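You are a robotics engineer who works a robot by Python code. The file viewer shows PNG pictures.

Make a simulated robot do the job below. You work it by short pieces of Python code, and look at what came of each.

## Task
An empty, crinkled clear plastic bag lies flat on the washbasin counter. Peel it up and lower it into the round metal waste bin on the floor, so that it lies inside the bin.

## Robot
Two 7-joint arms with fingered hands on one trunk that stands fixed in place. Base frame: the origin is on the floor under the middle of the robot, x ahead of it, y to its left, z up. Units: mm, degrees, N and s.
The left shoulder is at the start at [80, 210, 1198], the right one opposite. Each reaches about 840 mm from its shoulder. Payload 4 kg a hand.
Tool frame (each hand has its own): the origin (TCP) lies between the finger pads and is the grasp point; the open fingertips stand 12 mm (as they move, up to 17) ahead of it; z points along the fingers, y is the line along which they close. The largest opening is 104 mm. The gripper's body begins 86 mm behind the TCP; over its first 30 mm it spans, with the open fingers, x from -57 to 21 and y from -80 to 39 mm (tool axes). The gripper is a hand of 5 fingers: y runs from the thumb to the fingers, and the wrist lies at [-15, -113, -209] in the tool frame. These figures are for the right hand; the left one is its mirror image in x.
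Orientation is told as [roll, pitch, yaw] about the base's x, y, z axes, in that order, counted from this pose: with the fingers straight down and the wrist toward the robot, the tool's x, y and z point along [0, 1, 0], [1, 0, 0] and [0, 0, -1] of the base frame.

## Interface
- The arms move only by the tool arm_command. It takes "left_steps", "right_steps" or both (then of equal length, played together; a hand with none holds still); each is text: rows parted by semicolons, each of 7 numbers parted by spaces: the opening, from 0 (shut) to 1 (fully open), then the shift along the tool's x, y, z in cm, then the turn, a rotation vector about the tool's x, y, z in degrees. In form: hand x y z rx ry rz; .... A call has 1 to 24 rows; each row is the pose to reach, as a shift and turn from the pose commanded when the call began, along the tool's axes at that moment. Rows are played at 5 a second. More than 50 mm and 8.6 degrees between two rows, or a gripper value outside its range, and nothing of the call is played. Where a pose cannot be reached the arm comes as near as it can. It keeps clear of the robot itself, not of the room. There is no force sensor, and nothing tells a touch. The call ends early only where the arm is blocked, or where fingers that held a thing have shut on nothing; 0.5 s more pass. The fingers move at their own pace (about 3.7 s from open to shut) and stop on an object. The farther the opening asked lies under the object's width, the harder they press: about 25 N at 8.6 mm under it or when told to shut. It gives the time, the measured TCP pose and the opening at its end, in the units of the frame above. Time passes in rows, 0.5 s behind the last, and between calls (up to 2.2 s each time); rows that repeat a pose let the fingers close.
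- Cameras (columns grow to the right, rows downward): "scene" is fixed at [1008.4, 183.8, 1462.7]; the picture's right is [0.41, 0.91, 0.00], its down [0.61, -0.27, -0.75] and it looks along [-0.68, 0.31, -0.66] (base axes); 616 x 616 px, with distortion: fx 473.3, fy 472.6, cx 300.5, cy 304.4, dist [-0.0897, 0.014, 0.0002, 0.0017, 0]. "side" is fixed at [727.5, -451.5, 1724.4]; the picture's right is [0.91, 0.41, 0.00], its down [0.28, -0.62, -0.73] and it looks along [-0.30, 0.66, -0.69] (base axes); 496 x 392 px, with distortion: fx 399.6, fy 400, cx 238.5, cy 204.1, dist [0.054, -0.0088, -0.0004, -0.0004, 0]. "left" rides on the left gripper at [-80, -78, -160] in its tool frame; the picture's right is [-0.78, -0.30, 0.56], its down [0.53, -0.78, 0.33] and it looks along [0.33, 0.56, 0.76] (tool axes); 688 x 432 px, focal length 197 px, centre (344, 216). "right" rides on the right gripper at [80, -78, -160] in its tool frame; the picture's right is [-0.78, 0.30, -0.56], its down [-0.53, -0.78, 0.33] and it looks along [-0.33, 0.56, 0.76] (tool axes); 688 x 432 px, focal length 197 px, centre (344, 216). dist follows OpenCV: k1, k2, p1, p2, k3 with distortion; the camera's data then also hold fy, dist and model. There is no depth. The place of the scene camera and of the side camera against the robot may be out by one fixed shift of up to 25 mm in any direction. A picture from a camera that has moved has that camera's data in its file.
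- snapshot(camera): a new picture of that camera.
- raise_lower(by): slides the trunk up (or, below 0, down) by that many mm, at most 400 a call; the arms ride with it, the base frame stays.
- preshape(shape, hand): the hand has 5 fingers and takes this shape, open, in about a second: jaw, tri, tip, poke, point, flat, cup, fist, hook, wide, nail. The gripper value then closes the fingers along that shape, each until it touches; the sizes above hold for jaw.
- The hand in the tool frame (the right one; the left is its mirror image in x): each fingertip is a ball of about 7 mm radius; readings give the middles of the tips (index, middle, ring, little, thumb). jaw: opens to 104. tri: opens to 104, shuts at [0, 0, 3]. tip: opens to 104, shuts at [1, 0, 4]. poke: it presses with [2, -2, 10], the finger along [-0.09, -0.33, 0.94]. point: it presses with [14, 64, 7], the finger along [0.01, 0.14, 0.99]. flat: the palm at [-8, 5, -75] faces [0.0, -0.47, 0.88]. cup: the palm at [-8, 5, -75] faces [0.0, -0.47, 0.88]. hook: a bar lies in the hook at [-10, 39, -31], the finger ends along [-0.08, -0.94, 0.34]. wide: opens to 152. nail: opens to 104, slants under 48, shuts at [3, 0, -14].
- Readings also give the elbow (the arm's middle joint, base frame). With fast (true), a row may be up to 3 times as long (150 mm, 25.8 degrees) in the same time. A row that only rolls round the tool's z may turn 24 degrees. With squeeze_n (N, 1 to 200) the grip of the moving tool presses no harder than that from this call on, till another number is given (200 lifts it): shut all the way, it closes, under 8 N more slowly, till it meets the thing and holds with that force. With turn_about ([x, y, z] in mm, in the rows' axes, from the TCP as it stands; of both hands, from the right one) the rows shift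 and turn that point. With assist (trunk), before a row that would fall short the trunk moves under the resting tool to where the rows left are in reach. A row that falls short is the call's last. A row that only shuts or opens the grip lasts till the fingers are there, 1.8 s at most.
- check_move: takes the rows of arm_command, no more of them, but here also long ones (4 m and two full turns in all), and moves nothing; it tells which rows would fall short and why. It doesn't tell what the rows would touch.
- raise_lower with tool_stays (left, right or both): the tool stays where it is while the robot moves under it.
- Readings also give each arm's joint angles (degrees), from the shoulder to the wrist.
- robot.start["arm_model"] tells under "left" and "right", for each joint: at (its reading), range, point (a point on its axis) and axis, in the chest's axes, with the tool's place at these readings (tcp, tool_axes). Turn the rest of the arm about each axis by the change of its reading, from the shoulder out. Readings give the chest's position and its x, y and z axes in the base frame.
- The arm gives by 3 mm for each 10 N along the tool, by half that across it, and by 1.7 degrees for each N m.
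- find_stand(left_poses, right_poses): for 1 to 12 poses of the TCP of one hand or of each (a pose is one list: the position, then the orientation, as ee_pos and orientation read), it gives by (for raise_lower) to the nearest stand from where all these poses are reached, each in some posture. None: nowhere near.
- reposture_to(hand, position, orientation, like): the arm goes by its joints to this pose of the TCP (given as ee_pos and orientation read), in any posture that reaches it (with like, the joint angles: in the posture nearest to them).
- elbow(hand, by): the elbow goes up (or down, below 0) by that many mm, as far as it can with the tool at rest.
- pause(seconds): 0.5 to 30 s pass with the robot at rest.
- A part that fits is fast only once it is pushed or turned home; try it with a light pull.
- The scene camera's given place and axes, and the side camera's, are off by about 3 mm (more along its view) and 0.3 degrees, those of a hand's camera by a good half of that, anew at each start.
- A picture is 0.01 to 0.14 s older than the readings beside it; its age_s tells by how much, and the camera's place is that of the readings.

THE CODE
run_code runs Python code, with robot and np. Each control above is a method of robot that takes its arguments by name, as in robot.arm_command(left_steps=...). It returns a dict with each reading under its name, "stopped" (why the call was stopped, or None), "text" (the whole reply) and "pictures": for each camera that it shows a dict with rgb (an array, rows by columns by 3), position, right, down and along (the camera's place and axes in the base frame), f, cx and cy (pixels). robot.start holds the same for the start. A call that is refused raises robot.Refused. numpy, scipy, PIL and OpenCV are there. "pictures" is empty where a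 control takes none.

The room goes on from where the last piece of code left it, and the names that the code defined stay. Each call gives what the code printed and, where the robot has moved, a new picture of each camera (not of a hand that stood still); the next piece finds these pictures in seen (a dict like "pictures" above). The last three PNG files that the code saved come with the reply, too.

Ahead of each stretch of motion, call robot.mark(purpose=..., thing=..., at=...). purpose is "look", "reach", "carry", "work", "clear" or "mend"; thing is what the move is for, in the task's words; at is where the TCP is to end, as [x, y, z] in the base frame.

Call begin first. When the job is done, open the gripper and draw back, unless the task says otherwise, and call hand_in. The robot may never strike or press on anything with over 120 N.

Request:
begin()

```text
The code runs in /workdir/runs/start0.
time_s: 0.0
left_ee_pos: [325.5, 371.9, 1110.5]
left_orientation: [0.0, 0.0, 0.0]
left_width: 103.7
left_shape: jaw
left_fingertips: [[-6.3, 58.3, 2.6], [10.6, 58.8, 3.6], [27.1, 59.4, 0.1], [42.8, 57.0, -19.1], [-0.3, -59.0, 2.4]]
left_joint angles: [-93.2, -66.6, 146.8, 123.4, 81.0, -114.8, 16.0]
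left_elbow: [81.8, 479.4, 1064.0]
right_ee_pos: [464.1, 74.1, 1061.4]
right_orientation: [-0.1, 0.0, 0.0]
right_width: 103.7
right_shape: jaw
right_fingertips: [[5.8, 58.6, 3.1], [-11.9, 58.9, 3.9], [-27.4, 58.7, 0.7], [-42.1, 56.9, -19.1], [0.5, -59.8, 2.2]]
right_joint angles: [-54.3, 55.6, 13.0, 92.5, -38.6, -111.7, 18.0]
right_elbow: [213.6, -14.5, 1013.3]
trunk travel left (down, up): [-573.0, 267.0]
chest position: [1.2, 2.4, 1198.3]
chest axes: [[1.0, 0.0, -0.0018], [0.0, 1.0, -0.0019], [0.0018, 0.0019, 1.0]]
at 0 s; pictures: scene, right, left, side
```

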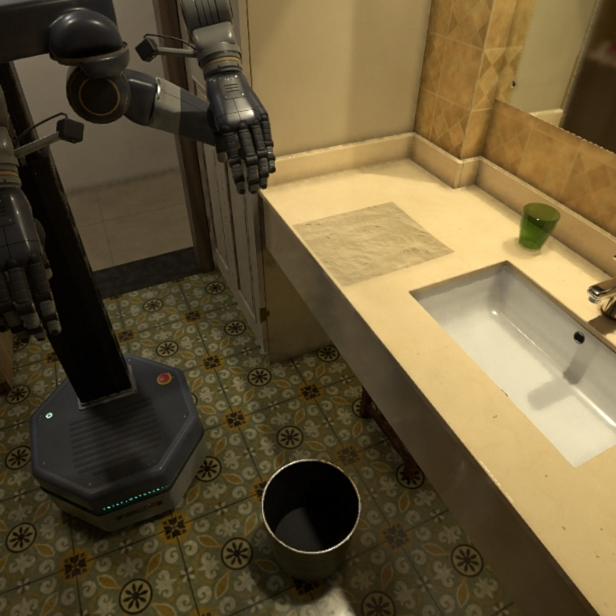

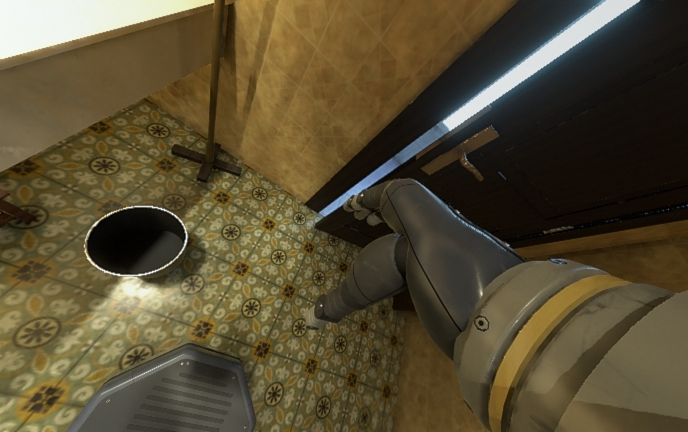

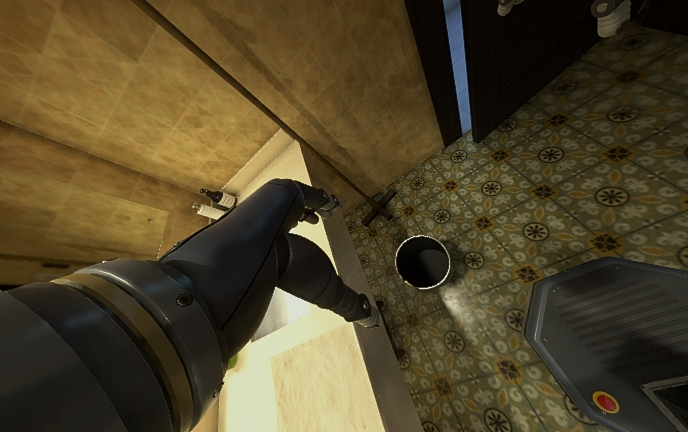

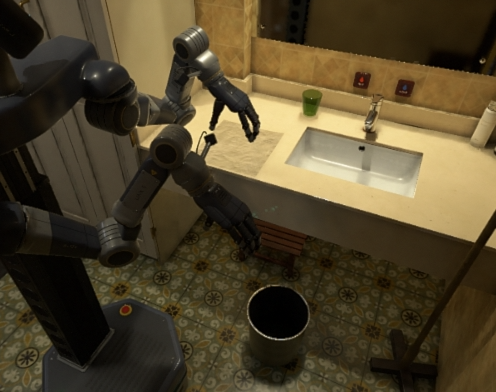

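```python
from PIL import Image
import cv2
S=robot.start
print(S.keys())
P=S['pictures']
for k,v in P.items():
    print(k,{a:b for a,b in v.items() if a!='rgb'}, v['rgb'].shape)
print(S['arm_model'])
def crop(p,box,s,name):
    im=Image.fromarray(p['rgb']).crop(box)
    im=im.resize((im.width*s,im.height*s),Image.BICUBIC); im.save(name)
crop(P['scene'],(270,170,490,320),5,'a.png')
crop(P['side'],(180,100,320,200),7,'b.png')
crop(P['left'],(220,280,440,432),5,'c.png')
```

```text
dict_keys(['stopped', 'text', 'time_s', 'left_ee_pos', 'left_orientation', 'left_width', 'left_shape', 'left_fingertips', 'left_joint angles', 'left_elbow', 'right_ee_pos', 'right_orientation', 'right_width', 'right_shape', 'right_fingertips', 'right_joint angles', 'right_elbow', 'trunk travel left (down, up)', 'chest position', 'chest axes', 'pictures', 'arm_model'])
scene {'position': array([1008.4,  183.8, 1462.7]), 'right': array([0.4094, 0.9123, 0.    ]), 'down': array([ 0.6051, -0.2715, -0.7484]), 'along': array([-0.6828,  0.3064, -0.6632]), 'f': 473.3, 'cx': 300.5, 'cy': 304.4, 'fy': 472.6, 'dist': array([-0.0897,  0.014 ,  0.0002,  0.0017,  0.    ]), 'model': 'radial', 'age_s': 0.065} (616, 616, 3)
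right {'position': array([ 386.6,  154.7, 1220.7]), 'right': array([ 0.2965, -0.7762,  0.5565]), 'down': array([-0.7766, -0.5351, -0.3326]), 'along': array([ 0.556 , -0.3335, -0.7613]), 'f': 196.9, 'cx': 344.0, 'cy': 216.0, 'age_s': 0.039} (432, 688, 3)
left {'position': array([ 247.8,  291.5, 1269.5]), 'right': array([-0.2969, -0.7764, -0.556 ]), 'down': array([-0.7775,  0.5347, -0.3312]), 'along': array([ 0.5544,  0.3339, -0.7624]), 'f': 196.9, 'cx': 344.0, 'cy': 216.0, 'age_s': 0.037} (432, 688, 3)
side {'position': array([ 727.5, -451.5, 1724.4]), 'right': array([0.9103, 0.4141, 0.    ]), 'down': array([ 0.284 , -0.6243, -0.7278]), 'along': array([-0.3013,  0.6625, -0.6858]), 'f': 399.6, 'cx': 238.5, 'cy': 204.1, 'fy': 400.0, 'dist': array([ 0.054 , -0.0088, -0.0004, -0.0004,  0.    ]), 'model': 'radial', 'age_s': 0.078} (392, 496, 3)
{'left': {'at': [-93.15, -66.56, 146.82, 123.39, 81.03, -114.78, 16.05], 'range': [[-107.0, 107.0], [-66.0, 124.0], [-147.0, 147.0], [2.0, 147.0], [-164.0, 164.0], [-115.0, 115.0], [-172.0, 172.0]], 'point': [[77.7, 207.6, 70.6], [77.9, 207.8, 0.6], [82.5, 290.3, -35.0], [81.9, 476.8, -133.6], [117.3, 433.9, -52.8], [207.5, 382.2, 122.7], [249.8, 382.3, 66.9]], 'axis': [[-0.0018, -0.0019, 1.0], [-0.9985, 0.055, -0.0017], [-0.0512, -0.9168, 0.396], [0.8246, -0.2625, -0.5011], [-0.4422, 0.2533, -0.8604], [-0.22, -0.9606, -0.1698], [-0.6042, -0.0025, 0.7969]], 'slides': [False, False, False, False, False, False, False], 'tcp': [321.6, 367.8, -86.2], 'tool_axes': [[-0.0003, 1.0, 0.0029], [1.0, 0.0003, 0.003], [0.003, 0.0029, -1.0]]}, 'right': {'at': [-54.32, 55.62, 12.98, 92.5, -38.61, -111.74, 18.01], 'range': [[-107.0, 107.0], [-66.0, 124.0], [-147.0, 147.0], [2.0, 147.0], [-164.0, 164.0], [-115.0, 115.0], [-172.0, 172.0]], 'point': [[77.7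, -212.4, 69.8], [77.9, -212.2, -0.2], [121.3, -151.8, -50.8], [212.5, -17.1, -185.1], [248.6, -3.4, -94.9], [346.6, 54.7, 74.3], [388.9, 54.9, 18.5]], 'axis': [[0.0018, 0.0019, -1.0], [0.8123, -0.5833, 0.0004], [0.4824, 0.6714, -0.5626], [0.7179, -0.671, -0.1853], [0.4804, 0.285, 0.8294], [0.2466, -0.9515, 0.1841], [0.6038, 0.0022, -0.7971]], 'slides': [False, False, False, False, False, False, False], 'tcp': [460.6, 70.3, -134.6], 'tool_axes': [[0.0, 1.0, 0.0028], [1.0, 0.0, 0.0025], [0.0025, 0.0028, -1.0]]}}
at 0 s; pictures: a.png, b.png, c.png
```

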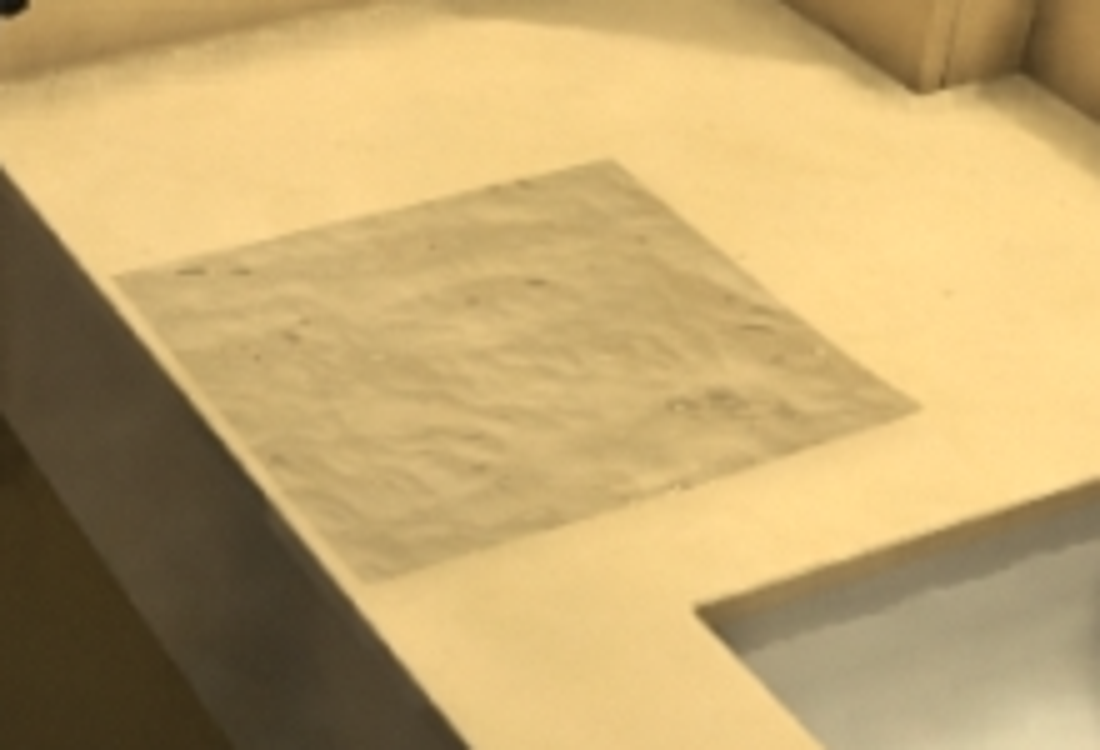

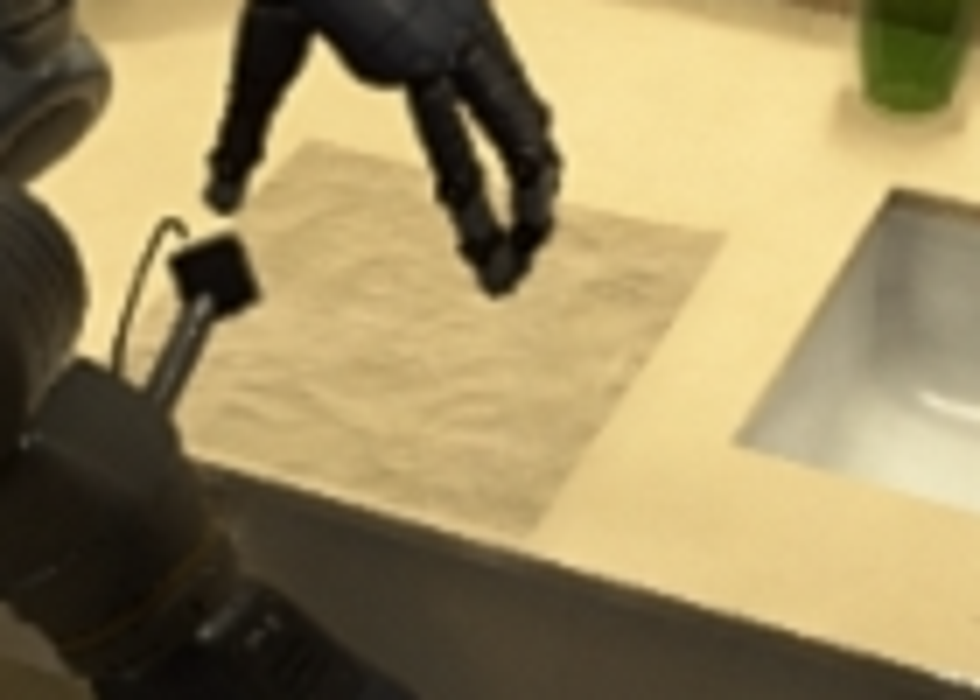

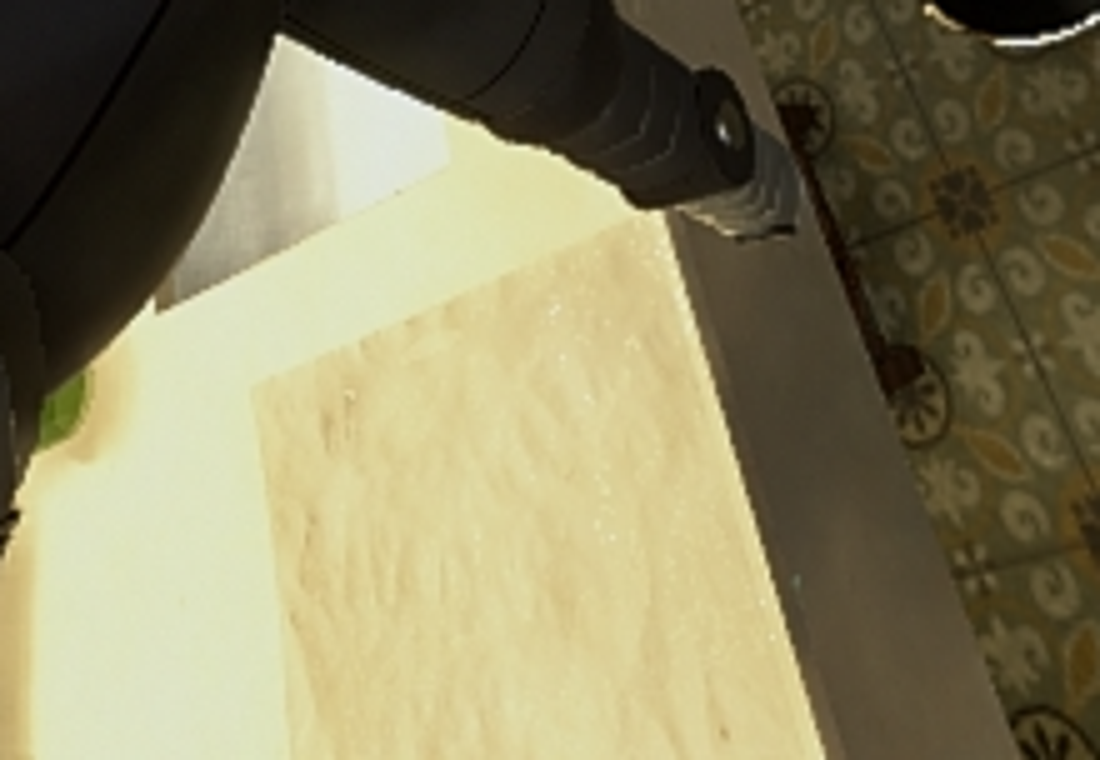

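```python
def ray(p,u,v):
    if 'dist' in p:
        K=np.array([[p['f'],0,p['cx']],[0,p['fy'],p['cy']],[0,0,1]])
        x,y=cv2.undistortPoints(np.array([[[u,v]]],float),K,np.array(p['dist'],float))[0,0]
    else: x,y=(u-p['cx'])/p['f'],(v-p['cy'])/p['f']
    d=x*p['right']+y*p['down']+p['along']
    return np.array(p['position'],float),d/np.linalg.norm(d)
def proj(p,X,sh=np.zeros(3)):
    d=np.array(X,float)-p['position']-sh
    c=np.array([d@p['right'],d@p['down'],d@p['along']])
    if 'dist' in p:
        K=np.array([[p['f'],0,p['cx']],[0,p['fy'],p['cy']],[0,0,1]])
        return cv2.projectPoints(c.reshape(1,1,3),np.zeros(3),np.zeros(3),K,np.array(p['dist'],float))[0][0,0]
    return np.array([p['cx']+p['f']*c[0]/c[2],p['cy']+p['f']*c[1]/c[2]])
def tri(rs):
    A=sum(np.eye(3)-np.outer(d,d) for o,d in rs); b=sum((np.eye(3)-np.outer(d,d))@o for o,d in rs)
    X=np.linalg.solve(A,b)
    return X.round(1),[round(float(np.linalg.norm(np.cross(X-o,d))),1) for o,d in rs]
def onz(r,z): o,d=r; return o+d*(z-o[2])/d[2]
sc=lambda x,y:(270+x/5-.5,170+y/5-.5)
sd=lambda x,y:(180+x/7-.5,100+y/7-.5)
lf=lambda x,y:(220+x/5-.5,280+y/5-.5)
pts={'bagBR':dict(scene=sc(922,406),side=sd(727,234),left=lf(250,387)),
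'bagFR':dict(scene=sc(368,585),side=sd(530,537),left=lf(655,207)),
'bagBL':dict(scene=sc(611,158),side=sd(307,141)),
'sinkFL':dict(scene=sc(693,609),side=sd(732,441),left=lf(450,166)),
'sinkBL':dict(scene=(507,260.5),side=sd(893,187),left=lf(156,317))}
for k,v in pts.items():
    print(k,tri([ray(P[c],*uv) for c,uv in v.items()]), tri([ray(P[c],*uv) for c,uv in v.items() if c!='left']))
crop(P['scene'],(240,440,390,600),6,'a.png')
crop(P['side'],(230,270,330,380),8,'b.png')
crop(P['scene'],(190,60,300,210),7,'c.png')
```

```text
bagBR (array([314.2, 895.7, 807.7]), [6.6, 2.9, 8.0]) (array([317.1, 894.2, 814. ]), [3.0, 3.0])
bagFR (array([315. , 592.5, 802.1]), [5.4, 5.1, 10.1]) (array([317.6, 595.5, 806.1]), [0.8, 0.8])
bagBL (array([ 43.7, 894.2, 807. ]), [2.9, 2.9]) (array([ 43.7, 894.2, 807. ]), [2.9, 2.9])
sinkFL (array([380.1, 722.6, 794.1]), [3.6, 4.7, 8.0]) (array([383.3, 722.1, 800.1]), [0.3, 0.3])
sinkBL (array([ 381.1, 1010.4,  790. ]), [6.3, 3.5, 8.2]) (array([ 384.8, 1005.7,  798.4]), [2.5, 2.5])
at 0 s; pictures: a.png, b.png, c.png
```

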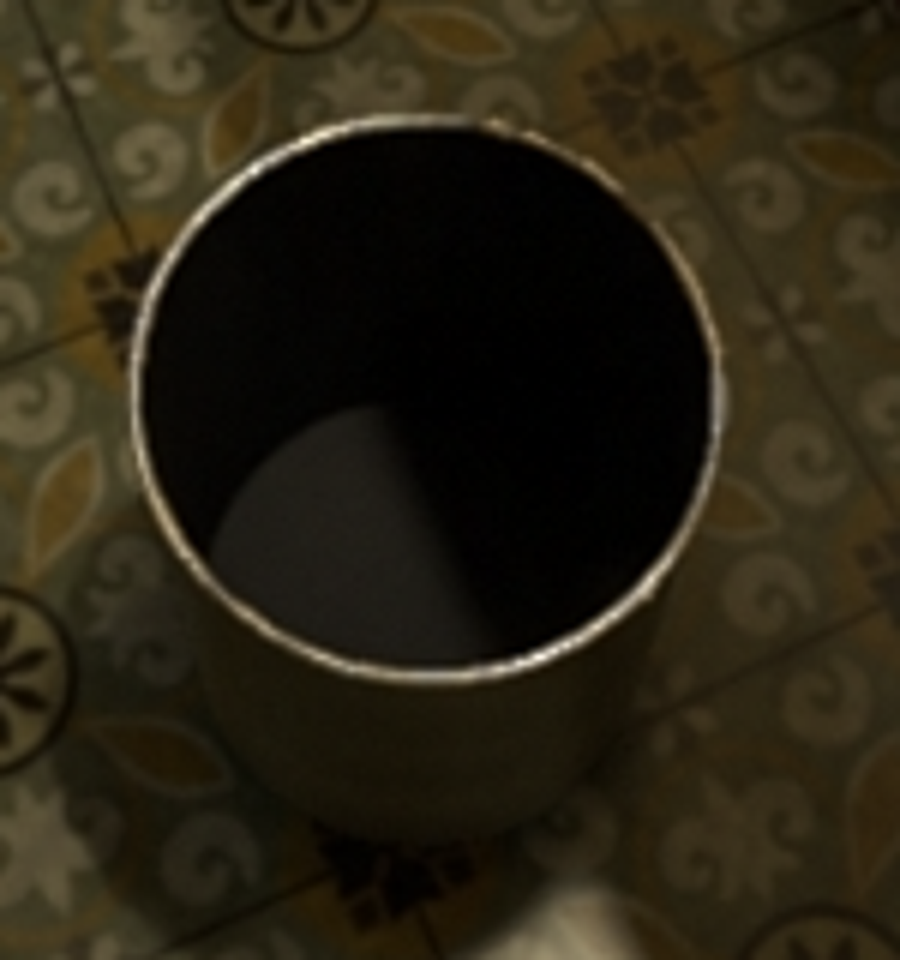

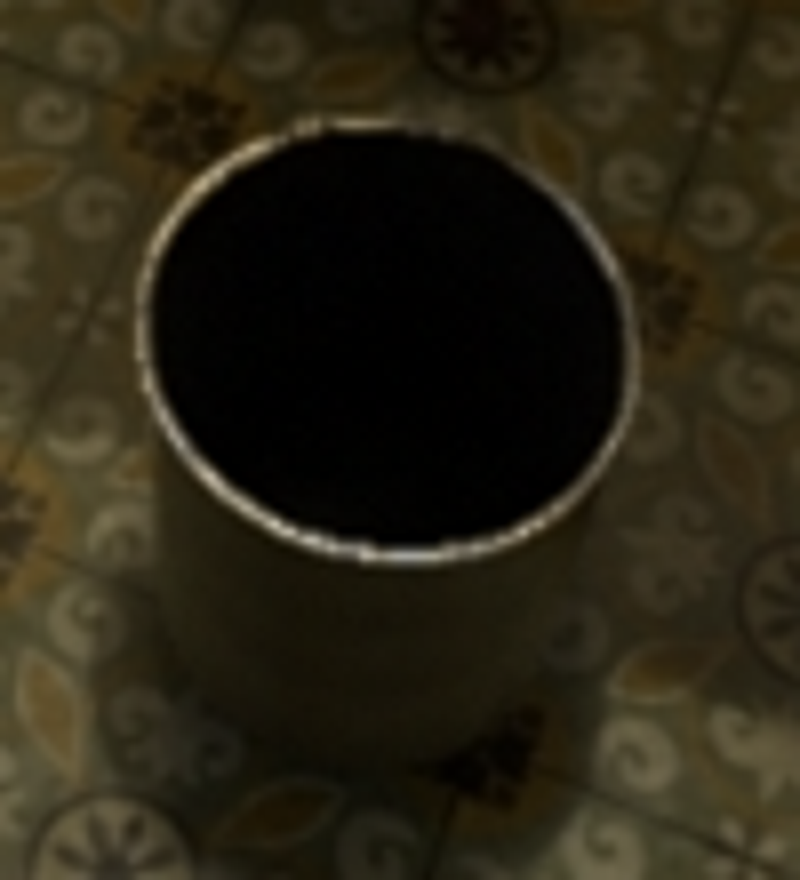

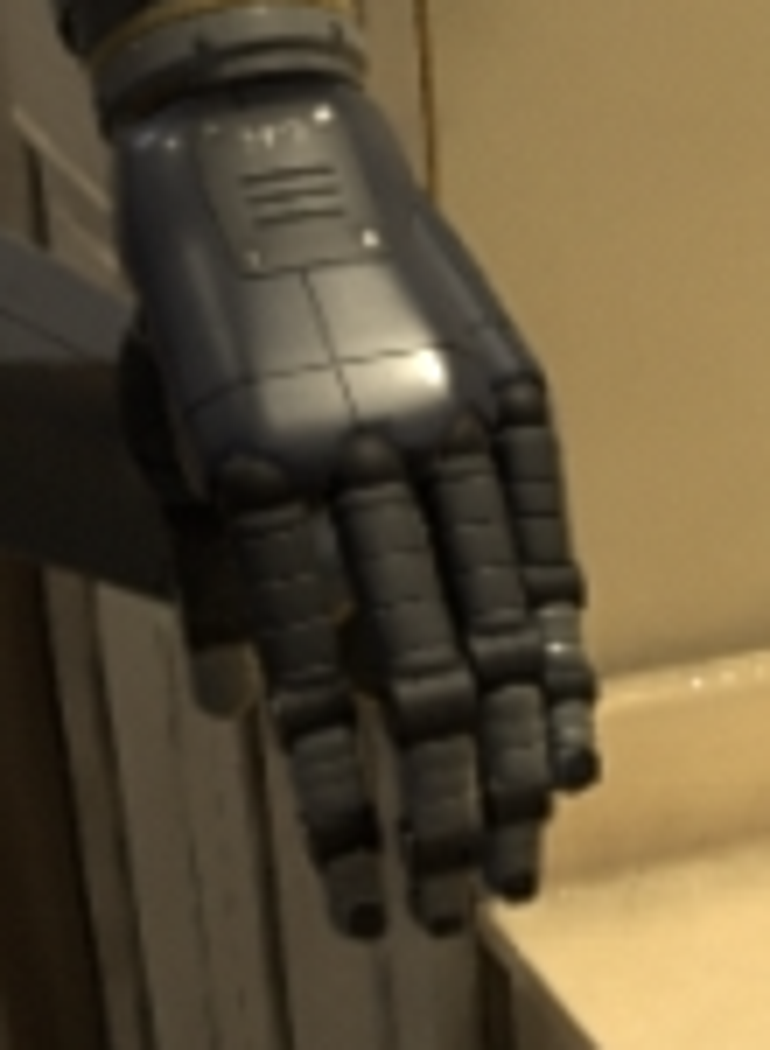

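```python
from scipy.spatial.transform import Rotation as Rot
R0=np.array([[0,1,0],[1,0,0],[0,0,-1.]]).T
def Rm(o): return Rot.from_euler('xyz',o,degrees=True).as_matrix()@R0
def projN(p,X):
    d=np.array(X,float).reshape(-1,3)-p['position']
    c=np.stack([d@p['right'],d@p['down'],d@p['along']],1)
    x=c[:,0]/c[:,2];y=c[:,1]/c[:,2]
    if 'dist' in p:
        k1,k2,p1,p2,k3=p['dist'];r2=x*x+y*y;k=1+k1*r2+k2*r2*r2
        x,y=x*k+2*p1*x*y+p2*(r2+2*x*x),y*k+p1*(r2+2*y*y)+2*p2*x*y
        bad=(r2>1.5)
    else: bad=np.zeros(len(x),bool)
    uv=np.stack([p['cx']+p['f']*x,p['cy']+p.get('fy',p['f'])*y],1)
    uv[(c[:,2]<=0)|bad]=-100
    return uv
def ortho(p,z,x0,x1,y0,y1,res=1.):
    xs=np.arange(x0,x1,res);ys=np.arange(y1,y0,-res)
    X,Y=np.meshgrid(xs,ys)
    uv=projN(p,np.stack([X.ravel(),Y.ravel(),np.full(X.size,z)],1)).astype(np.float32)
    return cv2.remap(p['rgb'],uv[:,0].reshape(X.shape),uv[:,1].reshape(X.shape),cv2.INTER_CUBIC)
def gam(a,g=.6): return (255*(a/255.)**g).astype(np.uint8)
ims=[gam(ortho(P[c],0,-100,1100,-300,900,2)) for c in ['scene','side','left','right']]
Image.fromarray(np.vstack([np.hstack(ims[:2]),np.hstack(ims[2:])])).save('a.png')
def tips(r,h): return np.array(r[h+'_ee_pos'])+np.array(r[h+'_fingertips'])@Rm(r[h+'_orientation']).T
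def over(p,box,s,X,name,g=.7,rad=4):
    im=np.array(Image.fromarray(gam(p['rgb'],g)).crop(box).resize(((box[2]-box[0])*s,(box[3]-box[1])*s),Image.BICUBIC))
    for u,v in projN(p,X):
        cv2.circle(im,(int((u+.5-box[0])*s),int((v+.5-box[1])*s)),rad,(255,0,0),-1)
    if name: Image.fromarray(im).save(name)
    return im
T=np.vstack([tips(S,'left'),tips(S,'right')])
a=over(P['scene'],(200,130,290,210),7,T,None);b=over(P['scene'],(0,280,90,360),7,T,None)
c=over(P['side'],(190,80,280,160),7,T,None);d=over(P['side'],(190,200,280,280),7,T,None)
Image.fromarray(np.vstack([np.hstack([a,b]),np.hstack([c,d])])).save('b.png')
```

```text
at 0 s; pictures: a.png, b.png
```

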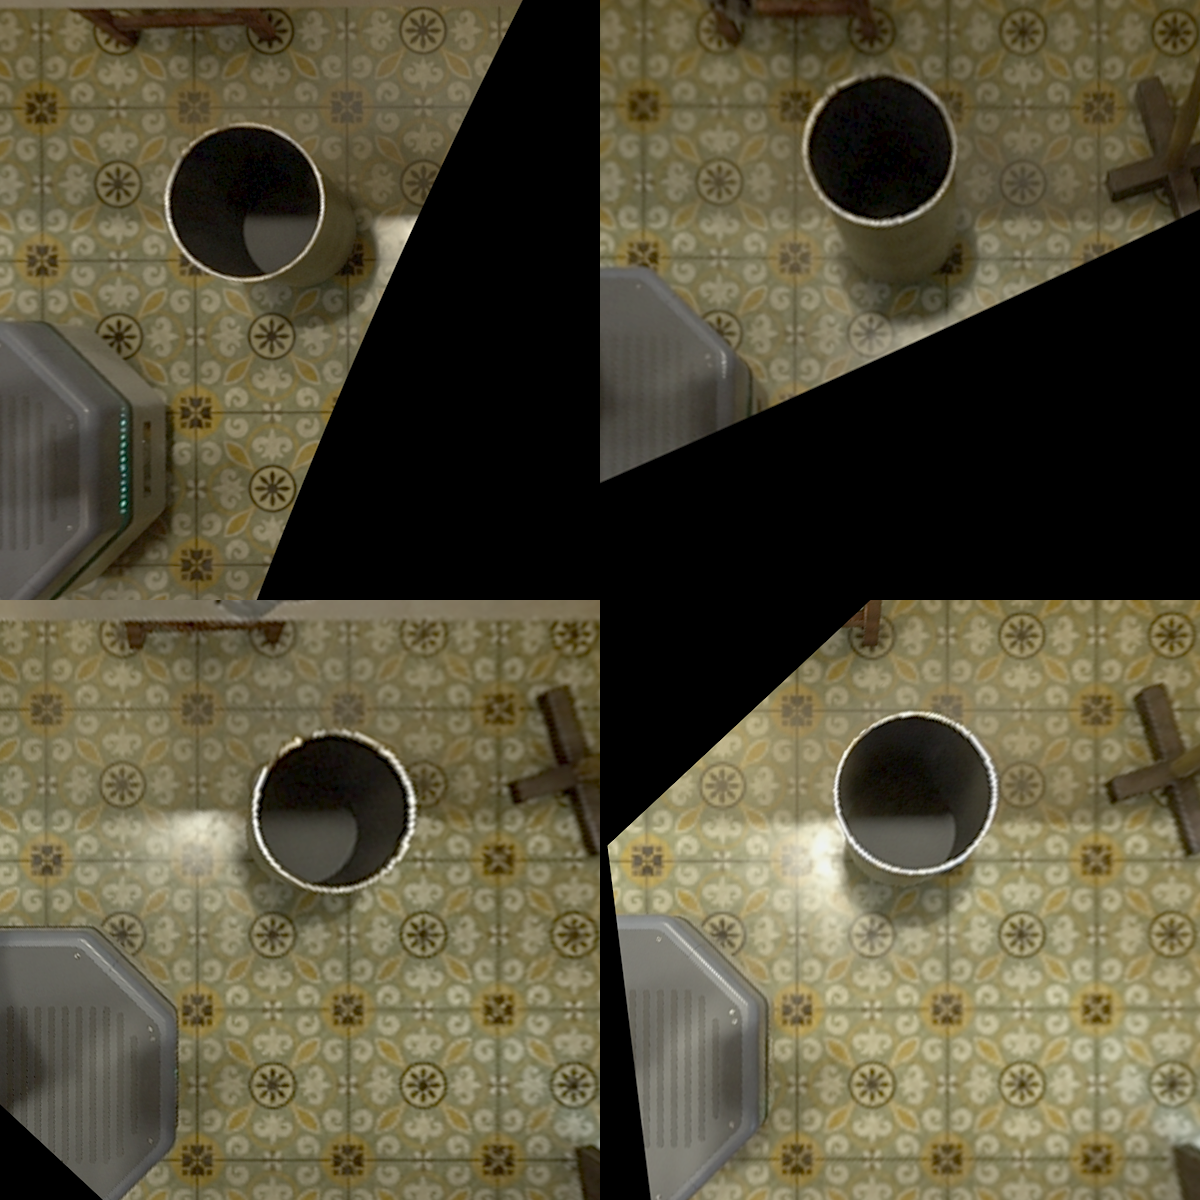

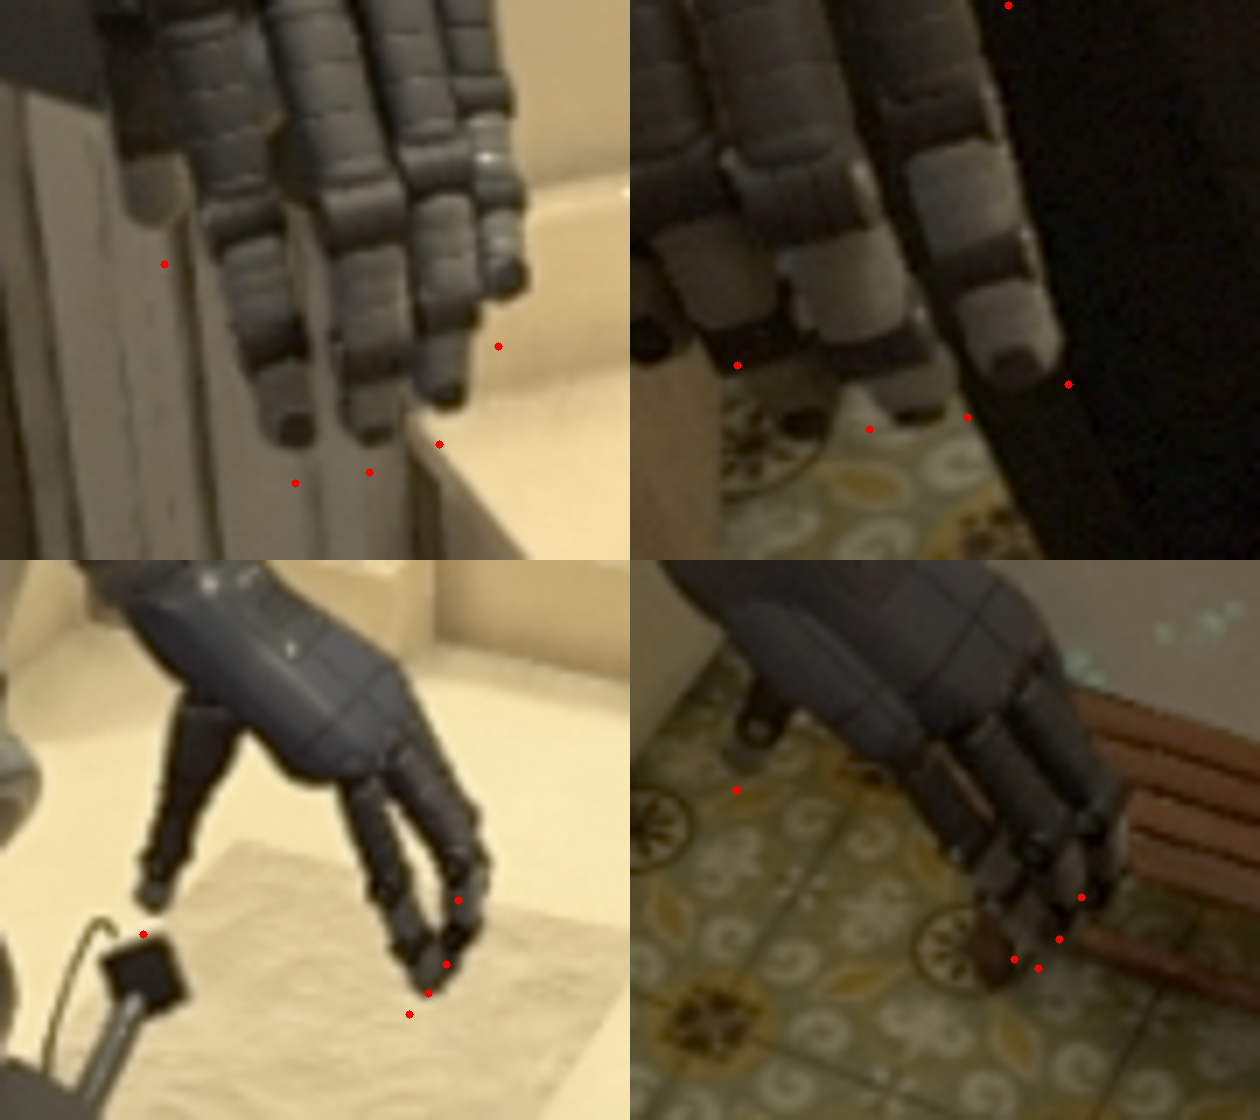

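```python
from scipy.optimize import least_squares
cams=['scene','side','left','right']
x0,x1,y0,y1,res=-700,1300,-500,1100,2
def hp(a):
    g=np.log(a.astype(np.float32).mean(2)+8); return cv2.GaussianBlur(g,(0,0),1.5)-cv2.GaussianBlur(g,(0,0),10)
O={c:ortho(P[c],0,x0,x1,y0,y1,res) for c in cams}
H={c:hp(O[c]) for c in cams}
obs=[];FP=[]
w=26;sr=14
for gx in np.arange(-605,1250,150):
  for gy in np.arange(-370,1000,150):
    i=int((y1-gy)/res);j=int((gx-x0)/res)
    if i-w-sr<0 or j-w-sr<0 or i+w+sr>=H['left'].shape[0] or j+w+sr>=H['left'].shape[1]: continue
    best=[]
    for ref in ['left','right','scene']:
        if (O[ref][i-w:i+w+1,j-w:j+w+1].sum(2)==0).mean()>0.01: continue
        t=H[ref][i-w:i+w+1,j-w:j+w+1];l=[(ref,x0+j*res,y1-i*res)]
        for c in cams:
            if c==ref: continue
            if (O[c][i-w-8:i+w+9,j-w-8:j+w+9].sum(2)==0).mean()>0.01: continue
            m=cv2.matchTemplate(H[c][i-w-sr:i+w+sr+1,j-w-sr:j+w+sr+1],t,cv2.TM_CCOEFF_NORMED)
            a,b=np.unravel_index(m.argmax(),m.shape)
            if m.max()>.85 and 0<a<2*sr and 0<b<2*sr:
                da=.5*(m[a-1,b]-m[a+1,b])/(m[a-1,b]-2*m[a,b]+m[a+1,b]);db=.5*(m[a,b-1]-m[a,b+1])/(m[a,b-1]-2*m[a,b]+m[a,b+1])
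                l.append((c,x0+(j+b+db-sr)*res,y1-(i+a+da-sr)*res))
        if len(l)>len(best): best=l
    if len(best)>1 and np.hypot(gx,gy)>380:
        for c,x,y in best: obs.append((c,len(FP),projN(P[c],[x,y,0])[0]))
        FP.append([gx,gy])
print(len(FP),{c:sum(o[0]==c for o in obs) for c in cams})
Tl=tips(S,'left');Tr=tips(S,'right')
q=lambda bx,by,x,y:np.array([bx+x/7-.5,by+y/7-.5])
known=[('scene',Tl[0],q(200,130,288,418)),('scene',Tl[1],q(200,130,369,414)),('scene',Tl[2],q(200,130,440,384)),('scene',Tl[3],q(200,130,502,273)),('scene',Tl[4],q(200,130,153,199)),
('scene',Tr[0],q(0,280,1015-630,350)),('side',Tl[4],q(190,80,154,895-560)),('side',Tr[4],q(190,200,742-630,755-560)),('side',Tl[0],q(190,80,425,978-560))]
# counter points (free 3D, common height)
CP=list(pts.keys())
def mk(v):
    out={}
    for n,c in enumerate(cams):
        R=Rot.from_rotvec(np.radians(v[6*n+3:6*n+6])).as_matrix();p=dict(P[c])
        p['position']=P[c]['position']+v[6*n:6*n+3]
        for a in ['right','down','along']: p[a]=R@P[c][a]
        out[c]=p
    return out
def resid(v):
    C=mk(v);F=v[24:24+2*len(FP)].reshape(-1,2);Q=v[24+2*len(FP):].reshape(-1,3);r=[]
    for c,k,uv in obs: r+=list((projN(C[c],[*F[k],0])[0]-uv)/.3)
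    for c,X,uv in known: r+=list((projN(C[c],X)[0]-uv)/1.2)
    for k,n in enumerate(CP):
        for c,uv in pts[n].items(): r+=list((projN(C[c],Q[k])[0]-uv)/.7)
    r+=list(v[0:3]/20)+list(v[6:9]/20)+list(v[3:6]/.3)+list(v[9:12]/.3)+list(v[12:15]/2)+list(v[18:21]/2)+list(v[15:18]/.2)+list(v[21:24]/.2)
    return np.array(r)
v0=np.concatenate([np.zeros(24),np.ravel(FP),np.ravel([tri([ray(P[c],*uv) for c,uv in pts[n].items()])[0] for n in CP])])
sol=least_squares(resid,v0,loss='soft_l1')
print(sol.x[:24].reshape(4,6).round(2),np.sqrt((sol.fun**2).mean()))
print(CP,sol.x[24+2*len(FP):].reshape(-1,3).round(1))
C=mk(sol.x)
```

```text
56 {'scene': 19, 'side': 18, 'left': 43, 'right': 44}
[[-13.4    1.12 -20.88  -0.06  -0.1   -0.23]
 [ -3.12  -1.87 -19.39   0.21  -0.08   0.18]
 [  0.13   1.04  -0.91  -0.08   0.18   0.07]
 [ -0.52  -0.64   3.49  -0.     0.1   -0.  ]] 0.32297351325211693
['bagBR', 'bagFR', 'bagBL', 'sinkFL', 'sinkBL'] [[ 311.4  894.   797.4]
 [ 312.8  594.4  789.5]
 [  34.7  899.   786.2]
 [ 377.7  721.4  782.9]
 [ 378.1 1006.3  780.8]]
at 0 s; pictures: none, as the robot has not moved
```

```python
def fix(p,c):
    p=dict(p)
    if c in('scene','side'):
        for a in ['position','right','down','along']: p[a]=C[c][a]
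    return p
rim={'scene':[(240+x/6-.5,440+y/6-.5) for x,y in [(420,121),(136,380),(430,677),(717,390),(200,215),(650,590),(215,590),(640,210)]],
'side':[(230+x/8-.5,270+y/8-.5) for x,y in [(365,123),(143,320),(400,556),(632,355),(220,170),(200,470),(560,505)]]}
def rr(v):
    return [np.hypot(*(onz(ray(C[c],*uv),v[2])[:2]-v[:2]))-v[3] for c in rim for uv in rim[c]]
b=least_squares(rr,[490,440,280,125]);print(b.x,np.round(b.fun,1))
BIN=b.x
th=np.linspace(0,2*np.pi,24);circ=np.stack([BIN[0]+BIN[3]*np.cos(th),BIN[1]+BIN[3]*np.sin(th),0*th+BIN[2]],1)
a=over(C['left'],(370,210,490,310),5,circ,None,rad=2);bb=over(C['right'],(75,190,195,290),5,circ,None,rad=2)
Image.fromarray(np.hstack([a,bb])).save('b.png')
ims=[ortho(C[c],782,-150,500,500,1150,1) for c in ['scene','side','left']]
Image.fromarray(np.hstack(ims)).save('a.png')
print(tri([ray(C['scene'],575.5,465.5),ray(C['side'],414,197.5)]))
print('FL',onz(ray(C['scene'],*sc(113,275)),786))
print('cup',tri([ray(C['scene'],541,212),ray(C['side'],312,94)]))
for n,uv in dict(cornerwall=(260,191),backcorner=(411,157),pil=(457,187),e1=(331,280),e2=(560,600)).items(): print(n,onz(ray(C['scene'],*uv),782).round())
```

```text
[497.47624871 438.63696562 258.01721938 125.80051294] [-0.6 -0.6 -0.3 -0.9  1.3  2.   0.5  0.3  0.2 -0.9 -0.7 -0.6  0.1  0.8
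 -0.5]
(array([844.1, 717.6, 788.8]), [1.7, 1.7])
FL [ 31.73658044 597.85699699 786.        ]
cup (array([ 360. , 1091.5,  884.4]), [0.1, 0.1])
cornerwall [-179.  589.  782.]
backcorner [-196. 1124.  782.]
pil [  33. 1131.  782.]
e1 [273. 587. 782.]
e2 [973. 557. 782.]
at 0 s; pictures: b.png, a.png
```

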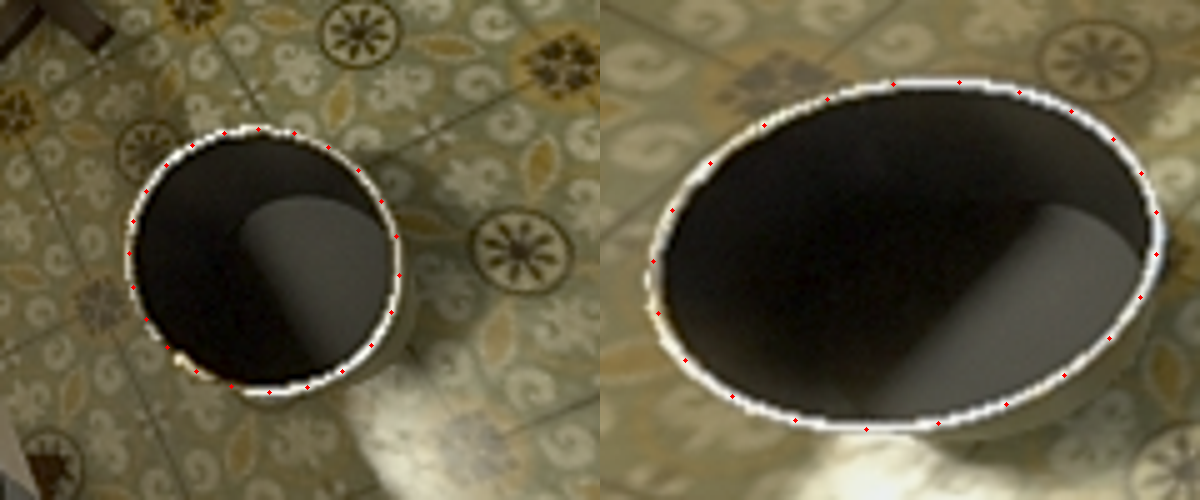

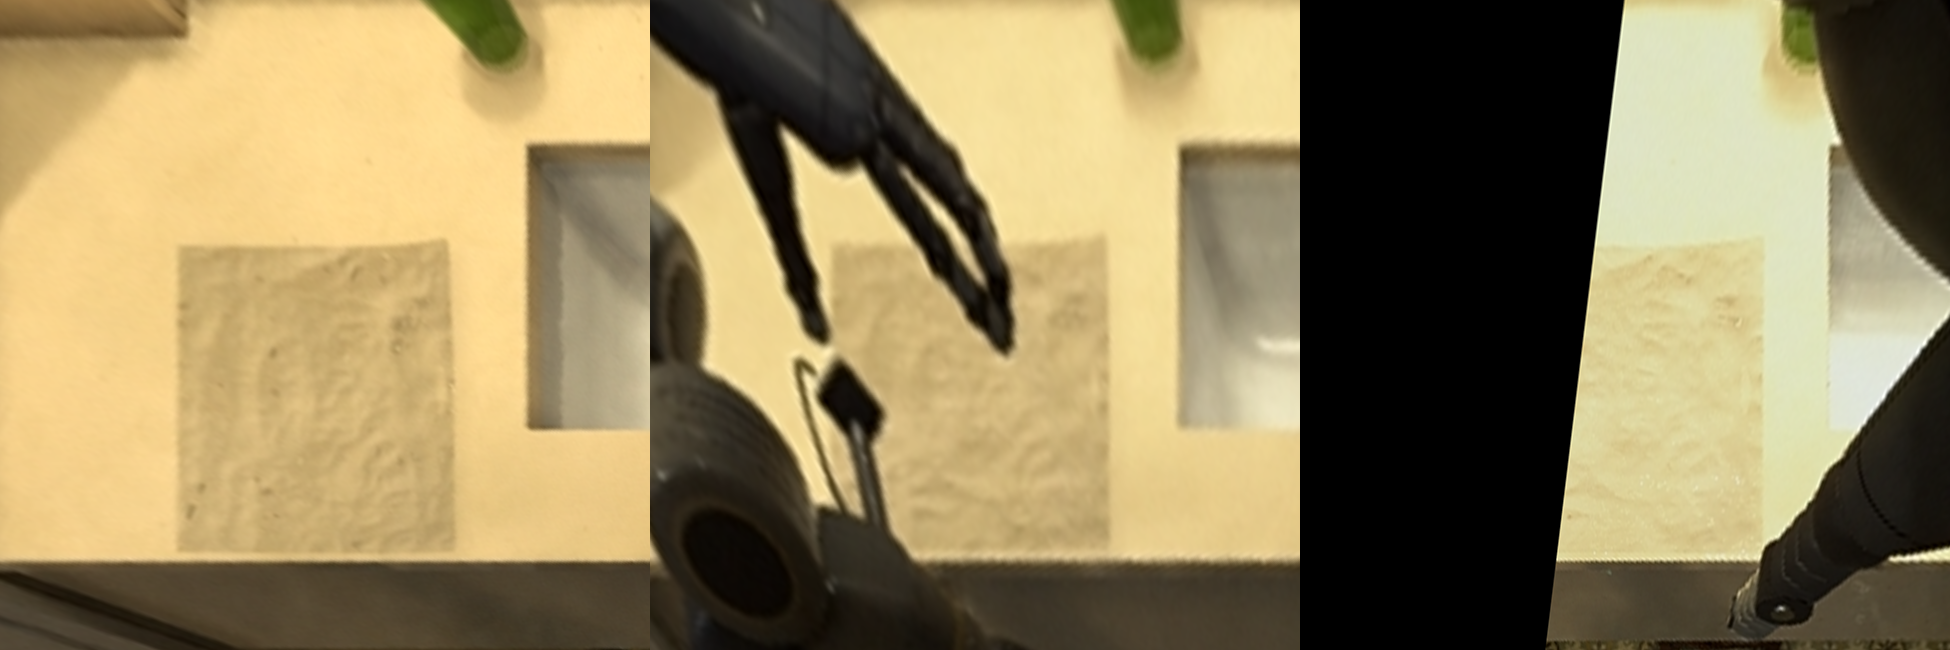

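```python
cmd={'p':np.array(S['left_ee_pos'],float),'R':Rm(S['left_orientation']),'g':1.}
def rows(poses):
    out=[]
    for p,R,g in poses:
        d=cmd['R'].T@(np.array(p)-cmd['p'])/10; r=Rot.from_matrix(cmd['R'].T@R).as_rotvec(degrees=True)
        out.append(' '.join(f'{x:.3f}' for x in [g,*d,*r]))
    return '; '.join(out)
def show(r):
    for k in ['stopped','time_s','left_ee_pos','left_orientation','left_width','left_fingertips','left_joint angles','left_elbow','chest position']: print(k,r.get(k))
def go(poses,**kw):
    global last
    r=robot.arm_command(left_steps=rows(poses),**kw);last=r
    cmd.update(p=np.array(poses[-1][0],float),R=poses[-1][1],g=poses[-1][2])
    show(r);return r
def ease(n,a=.25):
    t=(np.arange(n)+.5)/n;v=np.minimum(1,np.minimum(t,1-t)/a);return np.cumsum(v)/v.sum()
def path(ctrl,o,g,n,a=.25):
    from scipy.special import comb
    c=np.array([cmd['p']]+list(ctrl),float);m=len(c)-1;t=np.linspace(0,1,400)
    B=sum(comb(m,i)*(t**i*(1-t)**(m-i))[:,None]*c[i] for i in range(m+1))
    L=np.r_[0,np.cumsum(np.linalg.norm(np.diff(B,axis=0),axis=1))]
    rv=Rot.from_matrix(cmd['R'].T@Rm(o)).as_rotvec()
    return [(np.array([np.interp(s*L[-1],L,B[:,k]) for k in range(3)]),cmd['R']@Rot.from_rotvec(rv*s).as_matrix(),cmd['g']+(g-cmd['g'])*s) for s in ease(n,a)]
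pp=path([[260,600,1080],[172,745,980],[172,745,840]],[0,0,88],.75,18)
print(robot.check_move(left_steps=rows(pp))['text'])
print(robot.find_stand(left_poses=[[172,745,790,0,0,88],[172,745,1020,0,0,88]])['text'])
for z in (450,300,200,140):
    print(z,robot.find_stand(left_poses=[[497,439,z,0,0,35]])['text'])
```

```text
every row is in reach
left fingertips at the last pose, as now bent (base frame): [[179.0, 802.0, 837.0], [162.0, 803.0, 836.0], [145.0, 805.0, 840.0], [130.0, 802.0, 859.0], [169.0, 685.0, 838.0]]
by: 0.0
450 by: -300.0
300 by: -400.0
200 by: -500.0
140 by: -500.0
at 0 s; pictures: scene, side
```

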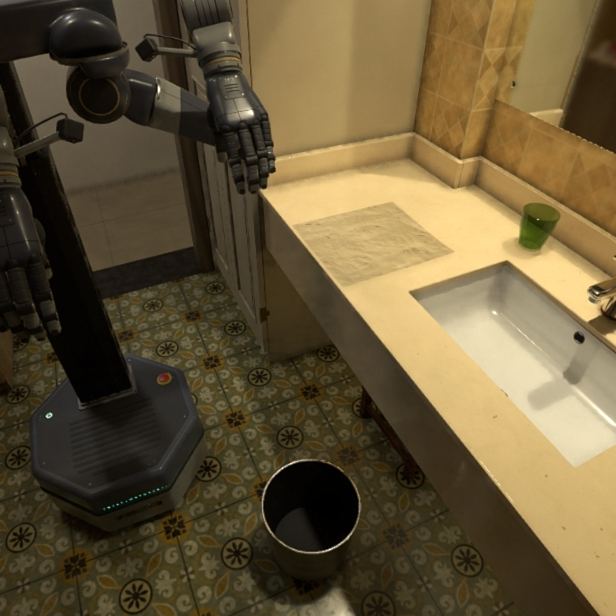

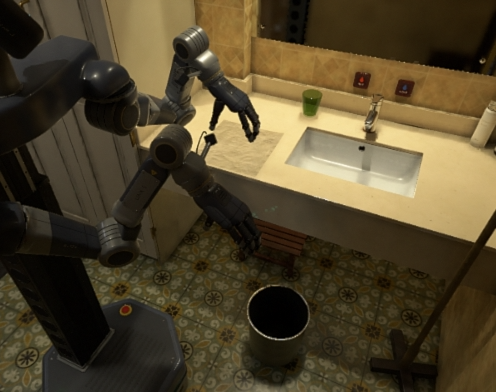

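```python
AM=S['arm_model']['left'];CH=np.array(S['chest position']);CA=np.array(S['chest axes']).T
def fk(qd,dz=0):
    R=np.eye(3);t=np.zeros(3);J=[]
    for i in range(7):
        a=np.array(AM['axis'][i]);p=np.array(AM['point'][i]);J.append(R@p+t)
        Ri=Rot.from_rotvec(a*np.radians(qd[i]-AM['at'][i])).as_matrix()
        t=t+R@(p-Ri@p);R=R@Ri
    f=lambda x:CH+[0,0,dz]+CA@x
    return f(R@np.array(AM['tcp'])+t),CA@R@np.array(AM['tool_axes']).T,[f(x) for x in J]
lo,hi=np.array(AM['range']).T
def ik(p,R,q0,dz=0):
    def e(qd):
        a,b,_=fk(qd,dz);return np.r_[a-p,5*Rot.from_matrix(b.T@R).as_rotvec(degrees=True),.05*(qd-q0)]
    s=least_squares(e,np.clip(q0,lo+.01,hi-.01),bounds=(lo,hi));return s.x,np.linalg.norm(s.fun[:6])
qq=np.array(S['left_joint angles'])
for p,R,g in pp:
    qq,er=ik(p,R,qq);print(p.round(),qq.round(),fk(qq)[2][3].round(),round(er,1))
```

```text
[ 324.  376. 1110.] [ -93.  -66.  147.  123.   80. -115.   15.] [  83.  478. 1061.] 0.2
[ 321.  388. 1108.] [ -92.  -65.  147.  122.   79. -115.   14.] [  75.  476. 1058.] 0.0
[ 315.  409. 1105.] [ -89.  -64.  147.  121.   77. -115.   12.] [  64.  473. 1053.] 0.0
[ 305.  437. 1099.] [ -86.  -63.  146.  119.   73. -114.   10.] [  49.  468. 1047.] 0.0
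[ 293.  473. 1091.] [ -82.  -61.  146.  117.   69. -113.    8.] [  32.  461. 1039.] 0.0
[ 281.  508. 1081.] [ -79.  -60.  145.  114.   64. -111.    5.] [  18.  453. 1032.] 0.0
[ 267.  543. 1069.] [ -76.  -58.  144.  110.   59. -109.    4.] [   8.  446. 1026.] 0.0
[ 254.  577. 1055.] [ -74.  -56.  142.  107.   54. -106.    3.] [  -0.  438. 1019.] 0.0
[ 240.  609. 1038.] [ -72.  -55.  141.  103.   49. -102.    3.] [  -6.  432. 1013.] 0.0
[ 226.  640. 1019.] [-71. -53. 140.  99.  44. -98.   3.] [  -9.  425. 1007.] 0.0
[213. 669. 997.] [-70. -52. 139.  95.  39. -93.   4.] [  -9.  419. 1001.] 0.0
[200. 694. 971.] [-70. -50. 138.  91.  34. -89.   7.] [ -8. 412. 994.] 0.0
[188. 716. 941.] [-70. -48. 138.  86.  28. -84.  10.] [ -5. 406. 986.] 0.0
[179. 733. 907.] [-71. -45. 137.  82.  23. -78.  14.] [ -0. 398. 977.] 0.0
[174. 741. 879.] [-72. -43. 136.  78.  18. -75.  19.] [  5. 391. 970.] 0.0
[172. 744. 857.] [-73. -42. 136.  76.  15. -72.  23.] [  9. 386. 965.] 0.0
[172. 745. 844.] [-73. -41. 136.  75.  13. -71.  25.] [ 12. 382. 961.] 0.0
[172. 745. 840.] [-73. -40. 136.  74.  12. -70.  26.] [ 13. 381. 960.] 0.0
at 0 s; pictures: none, as the robot has not moved
```

```python
robot.mark(purpose='reach',thing='plastic bag',at=[172,745,795])
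pp=path([[260,600,1080],[172,745,980],[172,745,835]],[0,0,88],.72,18)
r=go(pp)
print(r['text']);print(tips(r,'left').round(1))
```

```text
stopped None
time_s 4.8
left_ee_pos [171.6, 744.9, 833.4]
left_orientation [0.3, 0.2, 88.0]
left_width 75.3
left_fingertips [[-5.6, 45.1, 3.7], [11.2, 45.0, 4.2], [27.4, 44.4, -1.1], [41.9, 45.5, -13.6], [-0.2, -44.7, 3.0]]
left_joint angles [-66.2, -45.1, 121.2, 74.9, 18.2, -68.3, 33.2]
left_elbow [-19.4, 390.7, 976.1]
chest position [0.7, 2.8, 1198.4]
time_s: 4.8
left_ee_pos: [171.6, 744.9, 833.4]
left_orientation: [0.3, 0.2, 88.0]
left_width: 75.3
left_shape: jaw
left_fingertips: [[-5.6, 45.1, 3.7], [11.2, 45.0, 4.2], [27.4, 44.4, -1.1], [41.9, 45.5, -13.6], [-0.2, -44.7, 3.0]]
left_joint angles: [-66.2, -45.1, 121.2, 74.9, 18.2, -68.3, 33.2]
left_elbow: [-19.4, 390.7, 976.1]
right_ee_pos: [464.1, 74.1, 1061.2]
right_orientation: [-0.1, 0.0, 0.0]
right_width: 103.7
right_shape: jaw
right_fingertips: [[5.8, 58.6, 3.1], [-11.9, 58.9, 3.9], [-27.4, 58.7, 0.7], [-42.1, 56.9, -19.1], [0.5, -59.8, 2.2]]
right_joint angles: [-54.2, 55.6, 13.0, 92.4, -38.6, -111.7, 18.0]
right_elbow: [214.4, -16.1, 1012.5]
left joints allow a turn about the tool's z of: [90.0, -90.0]
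trunk travel left (down, up): [-573.0, 267.0]
chest position: [0.7, 2.8, 1198.4]
chest axes: [[1.0, 0.0, -0.0014], [0.0, 1.0, -0.0022], [0.0014, 0.0022, 1.0]]
[[178.8 789.8 829.5]
 [162.  790.2 829.1]
 [145.8 790.2 834.5]
 [131.4 791.9 847.1]
 [170.2 700.2 830.6]]
at 5 s; pictures: scene, left, side
```

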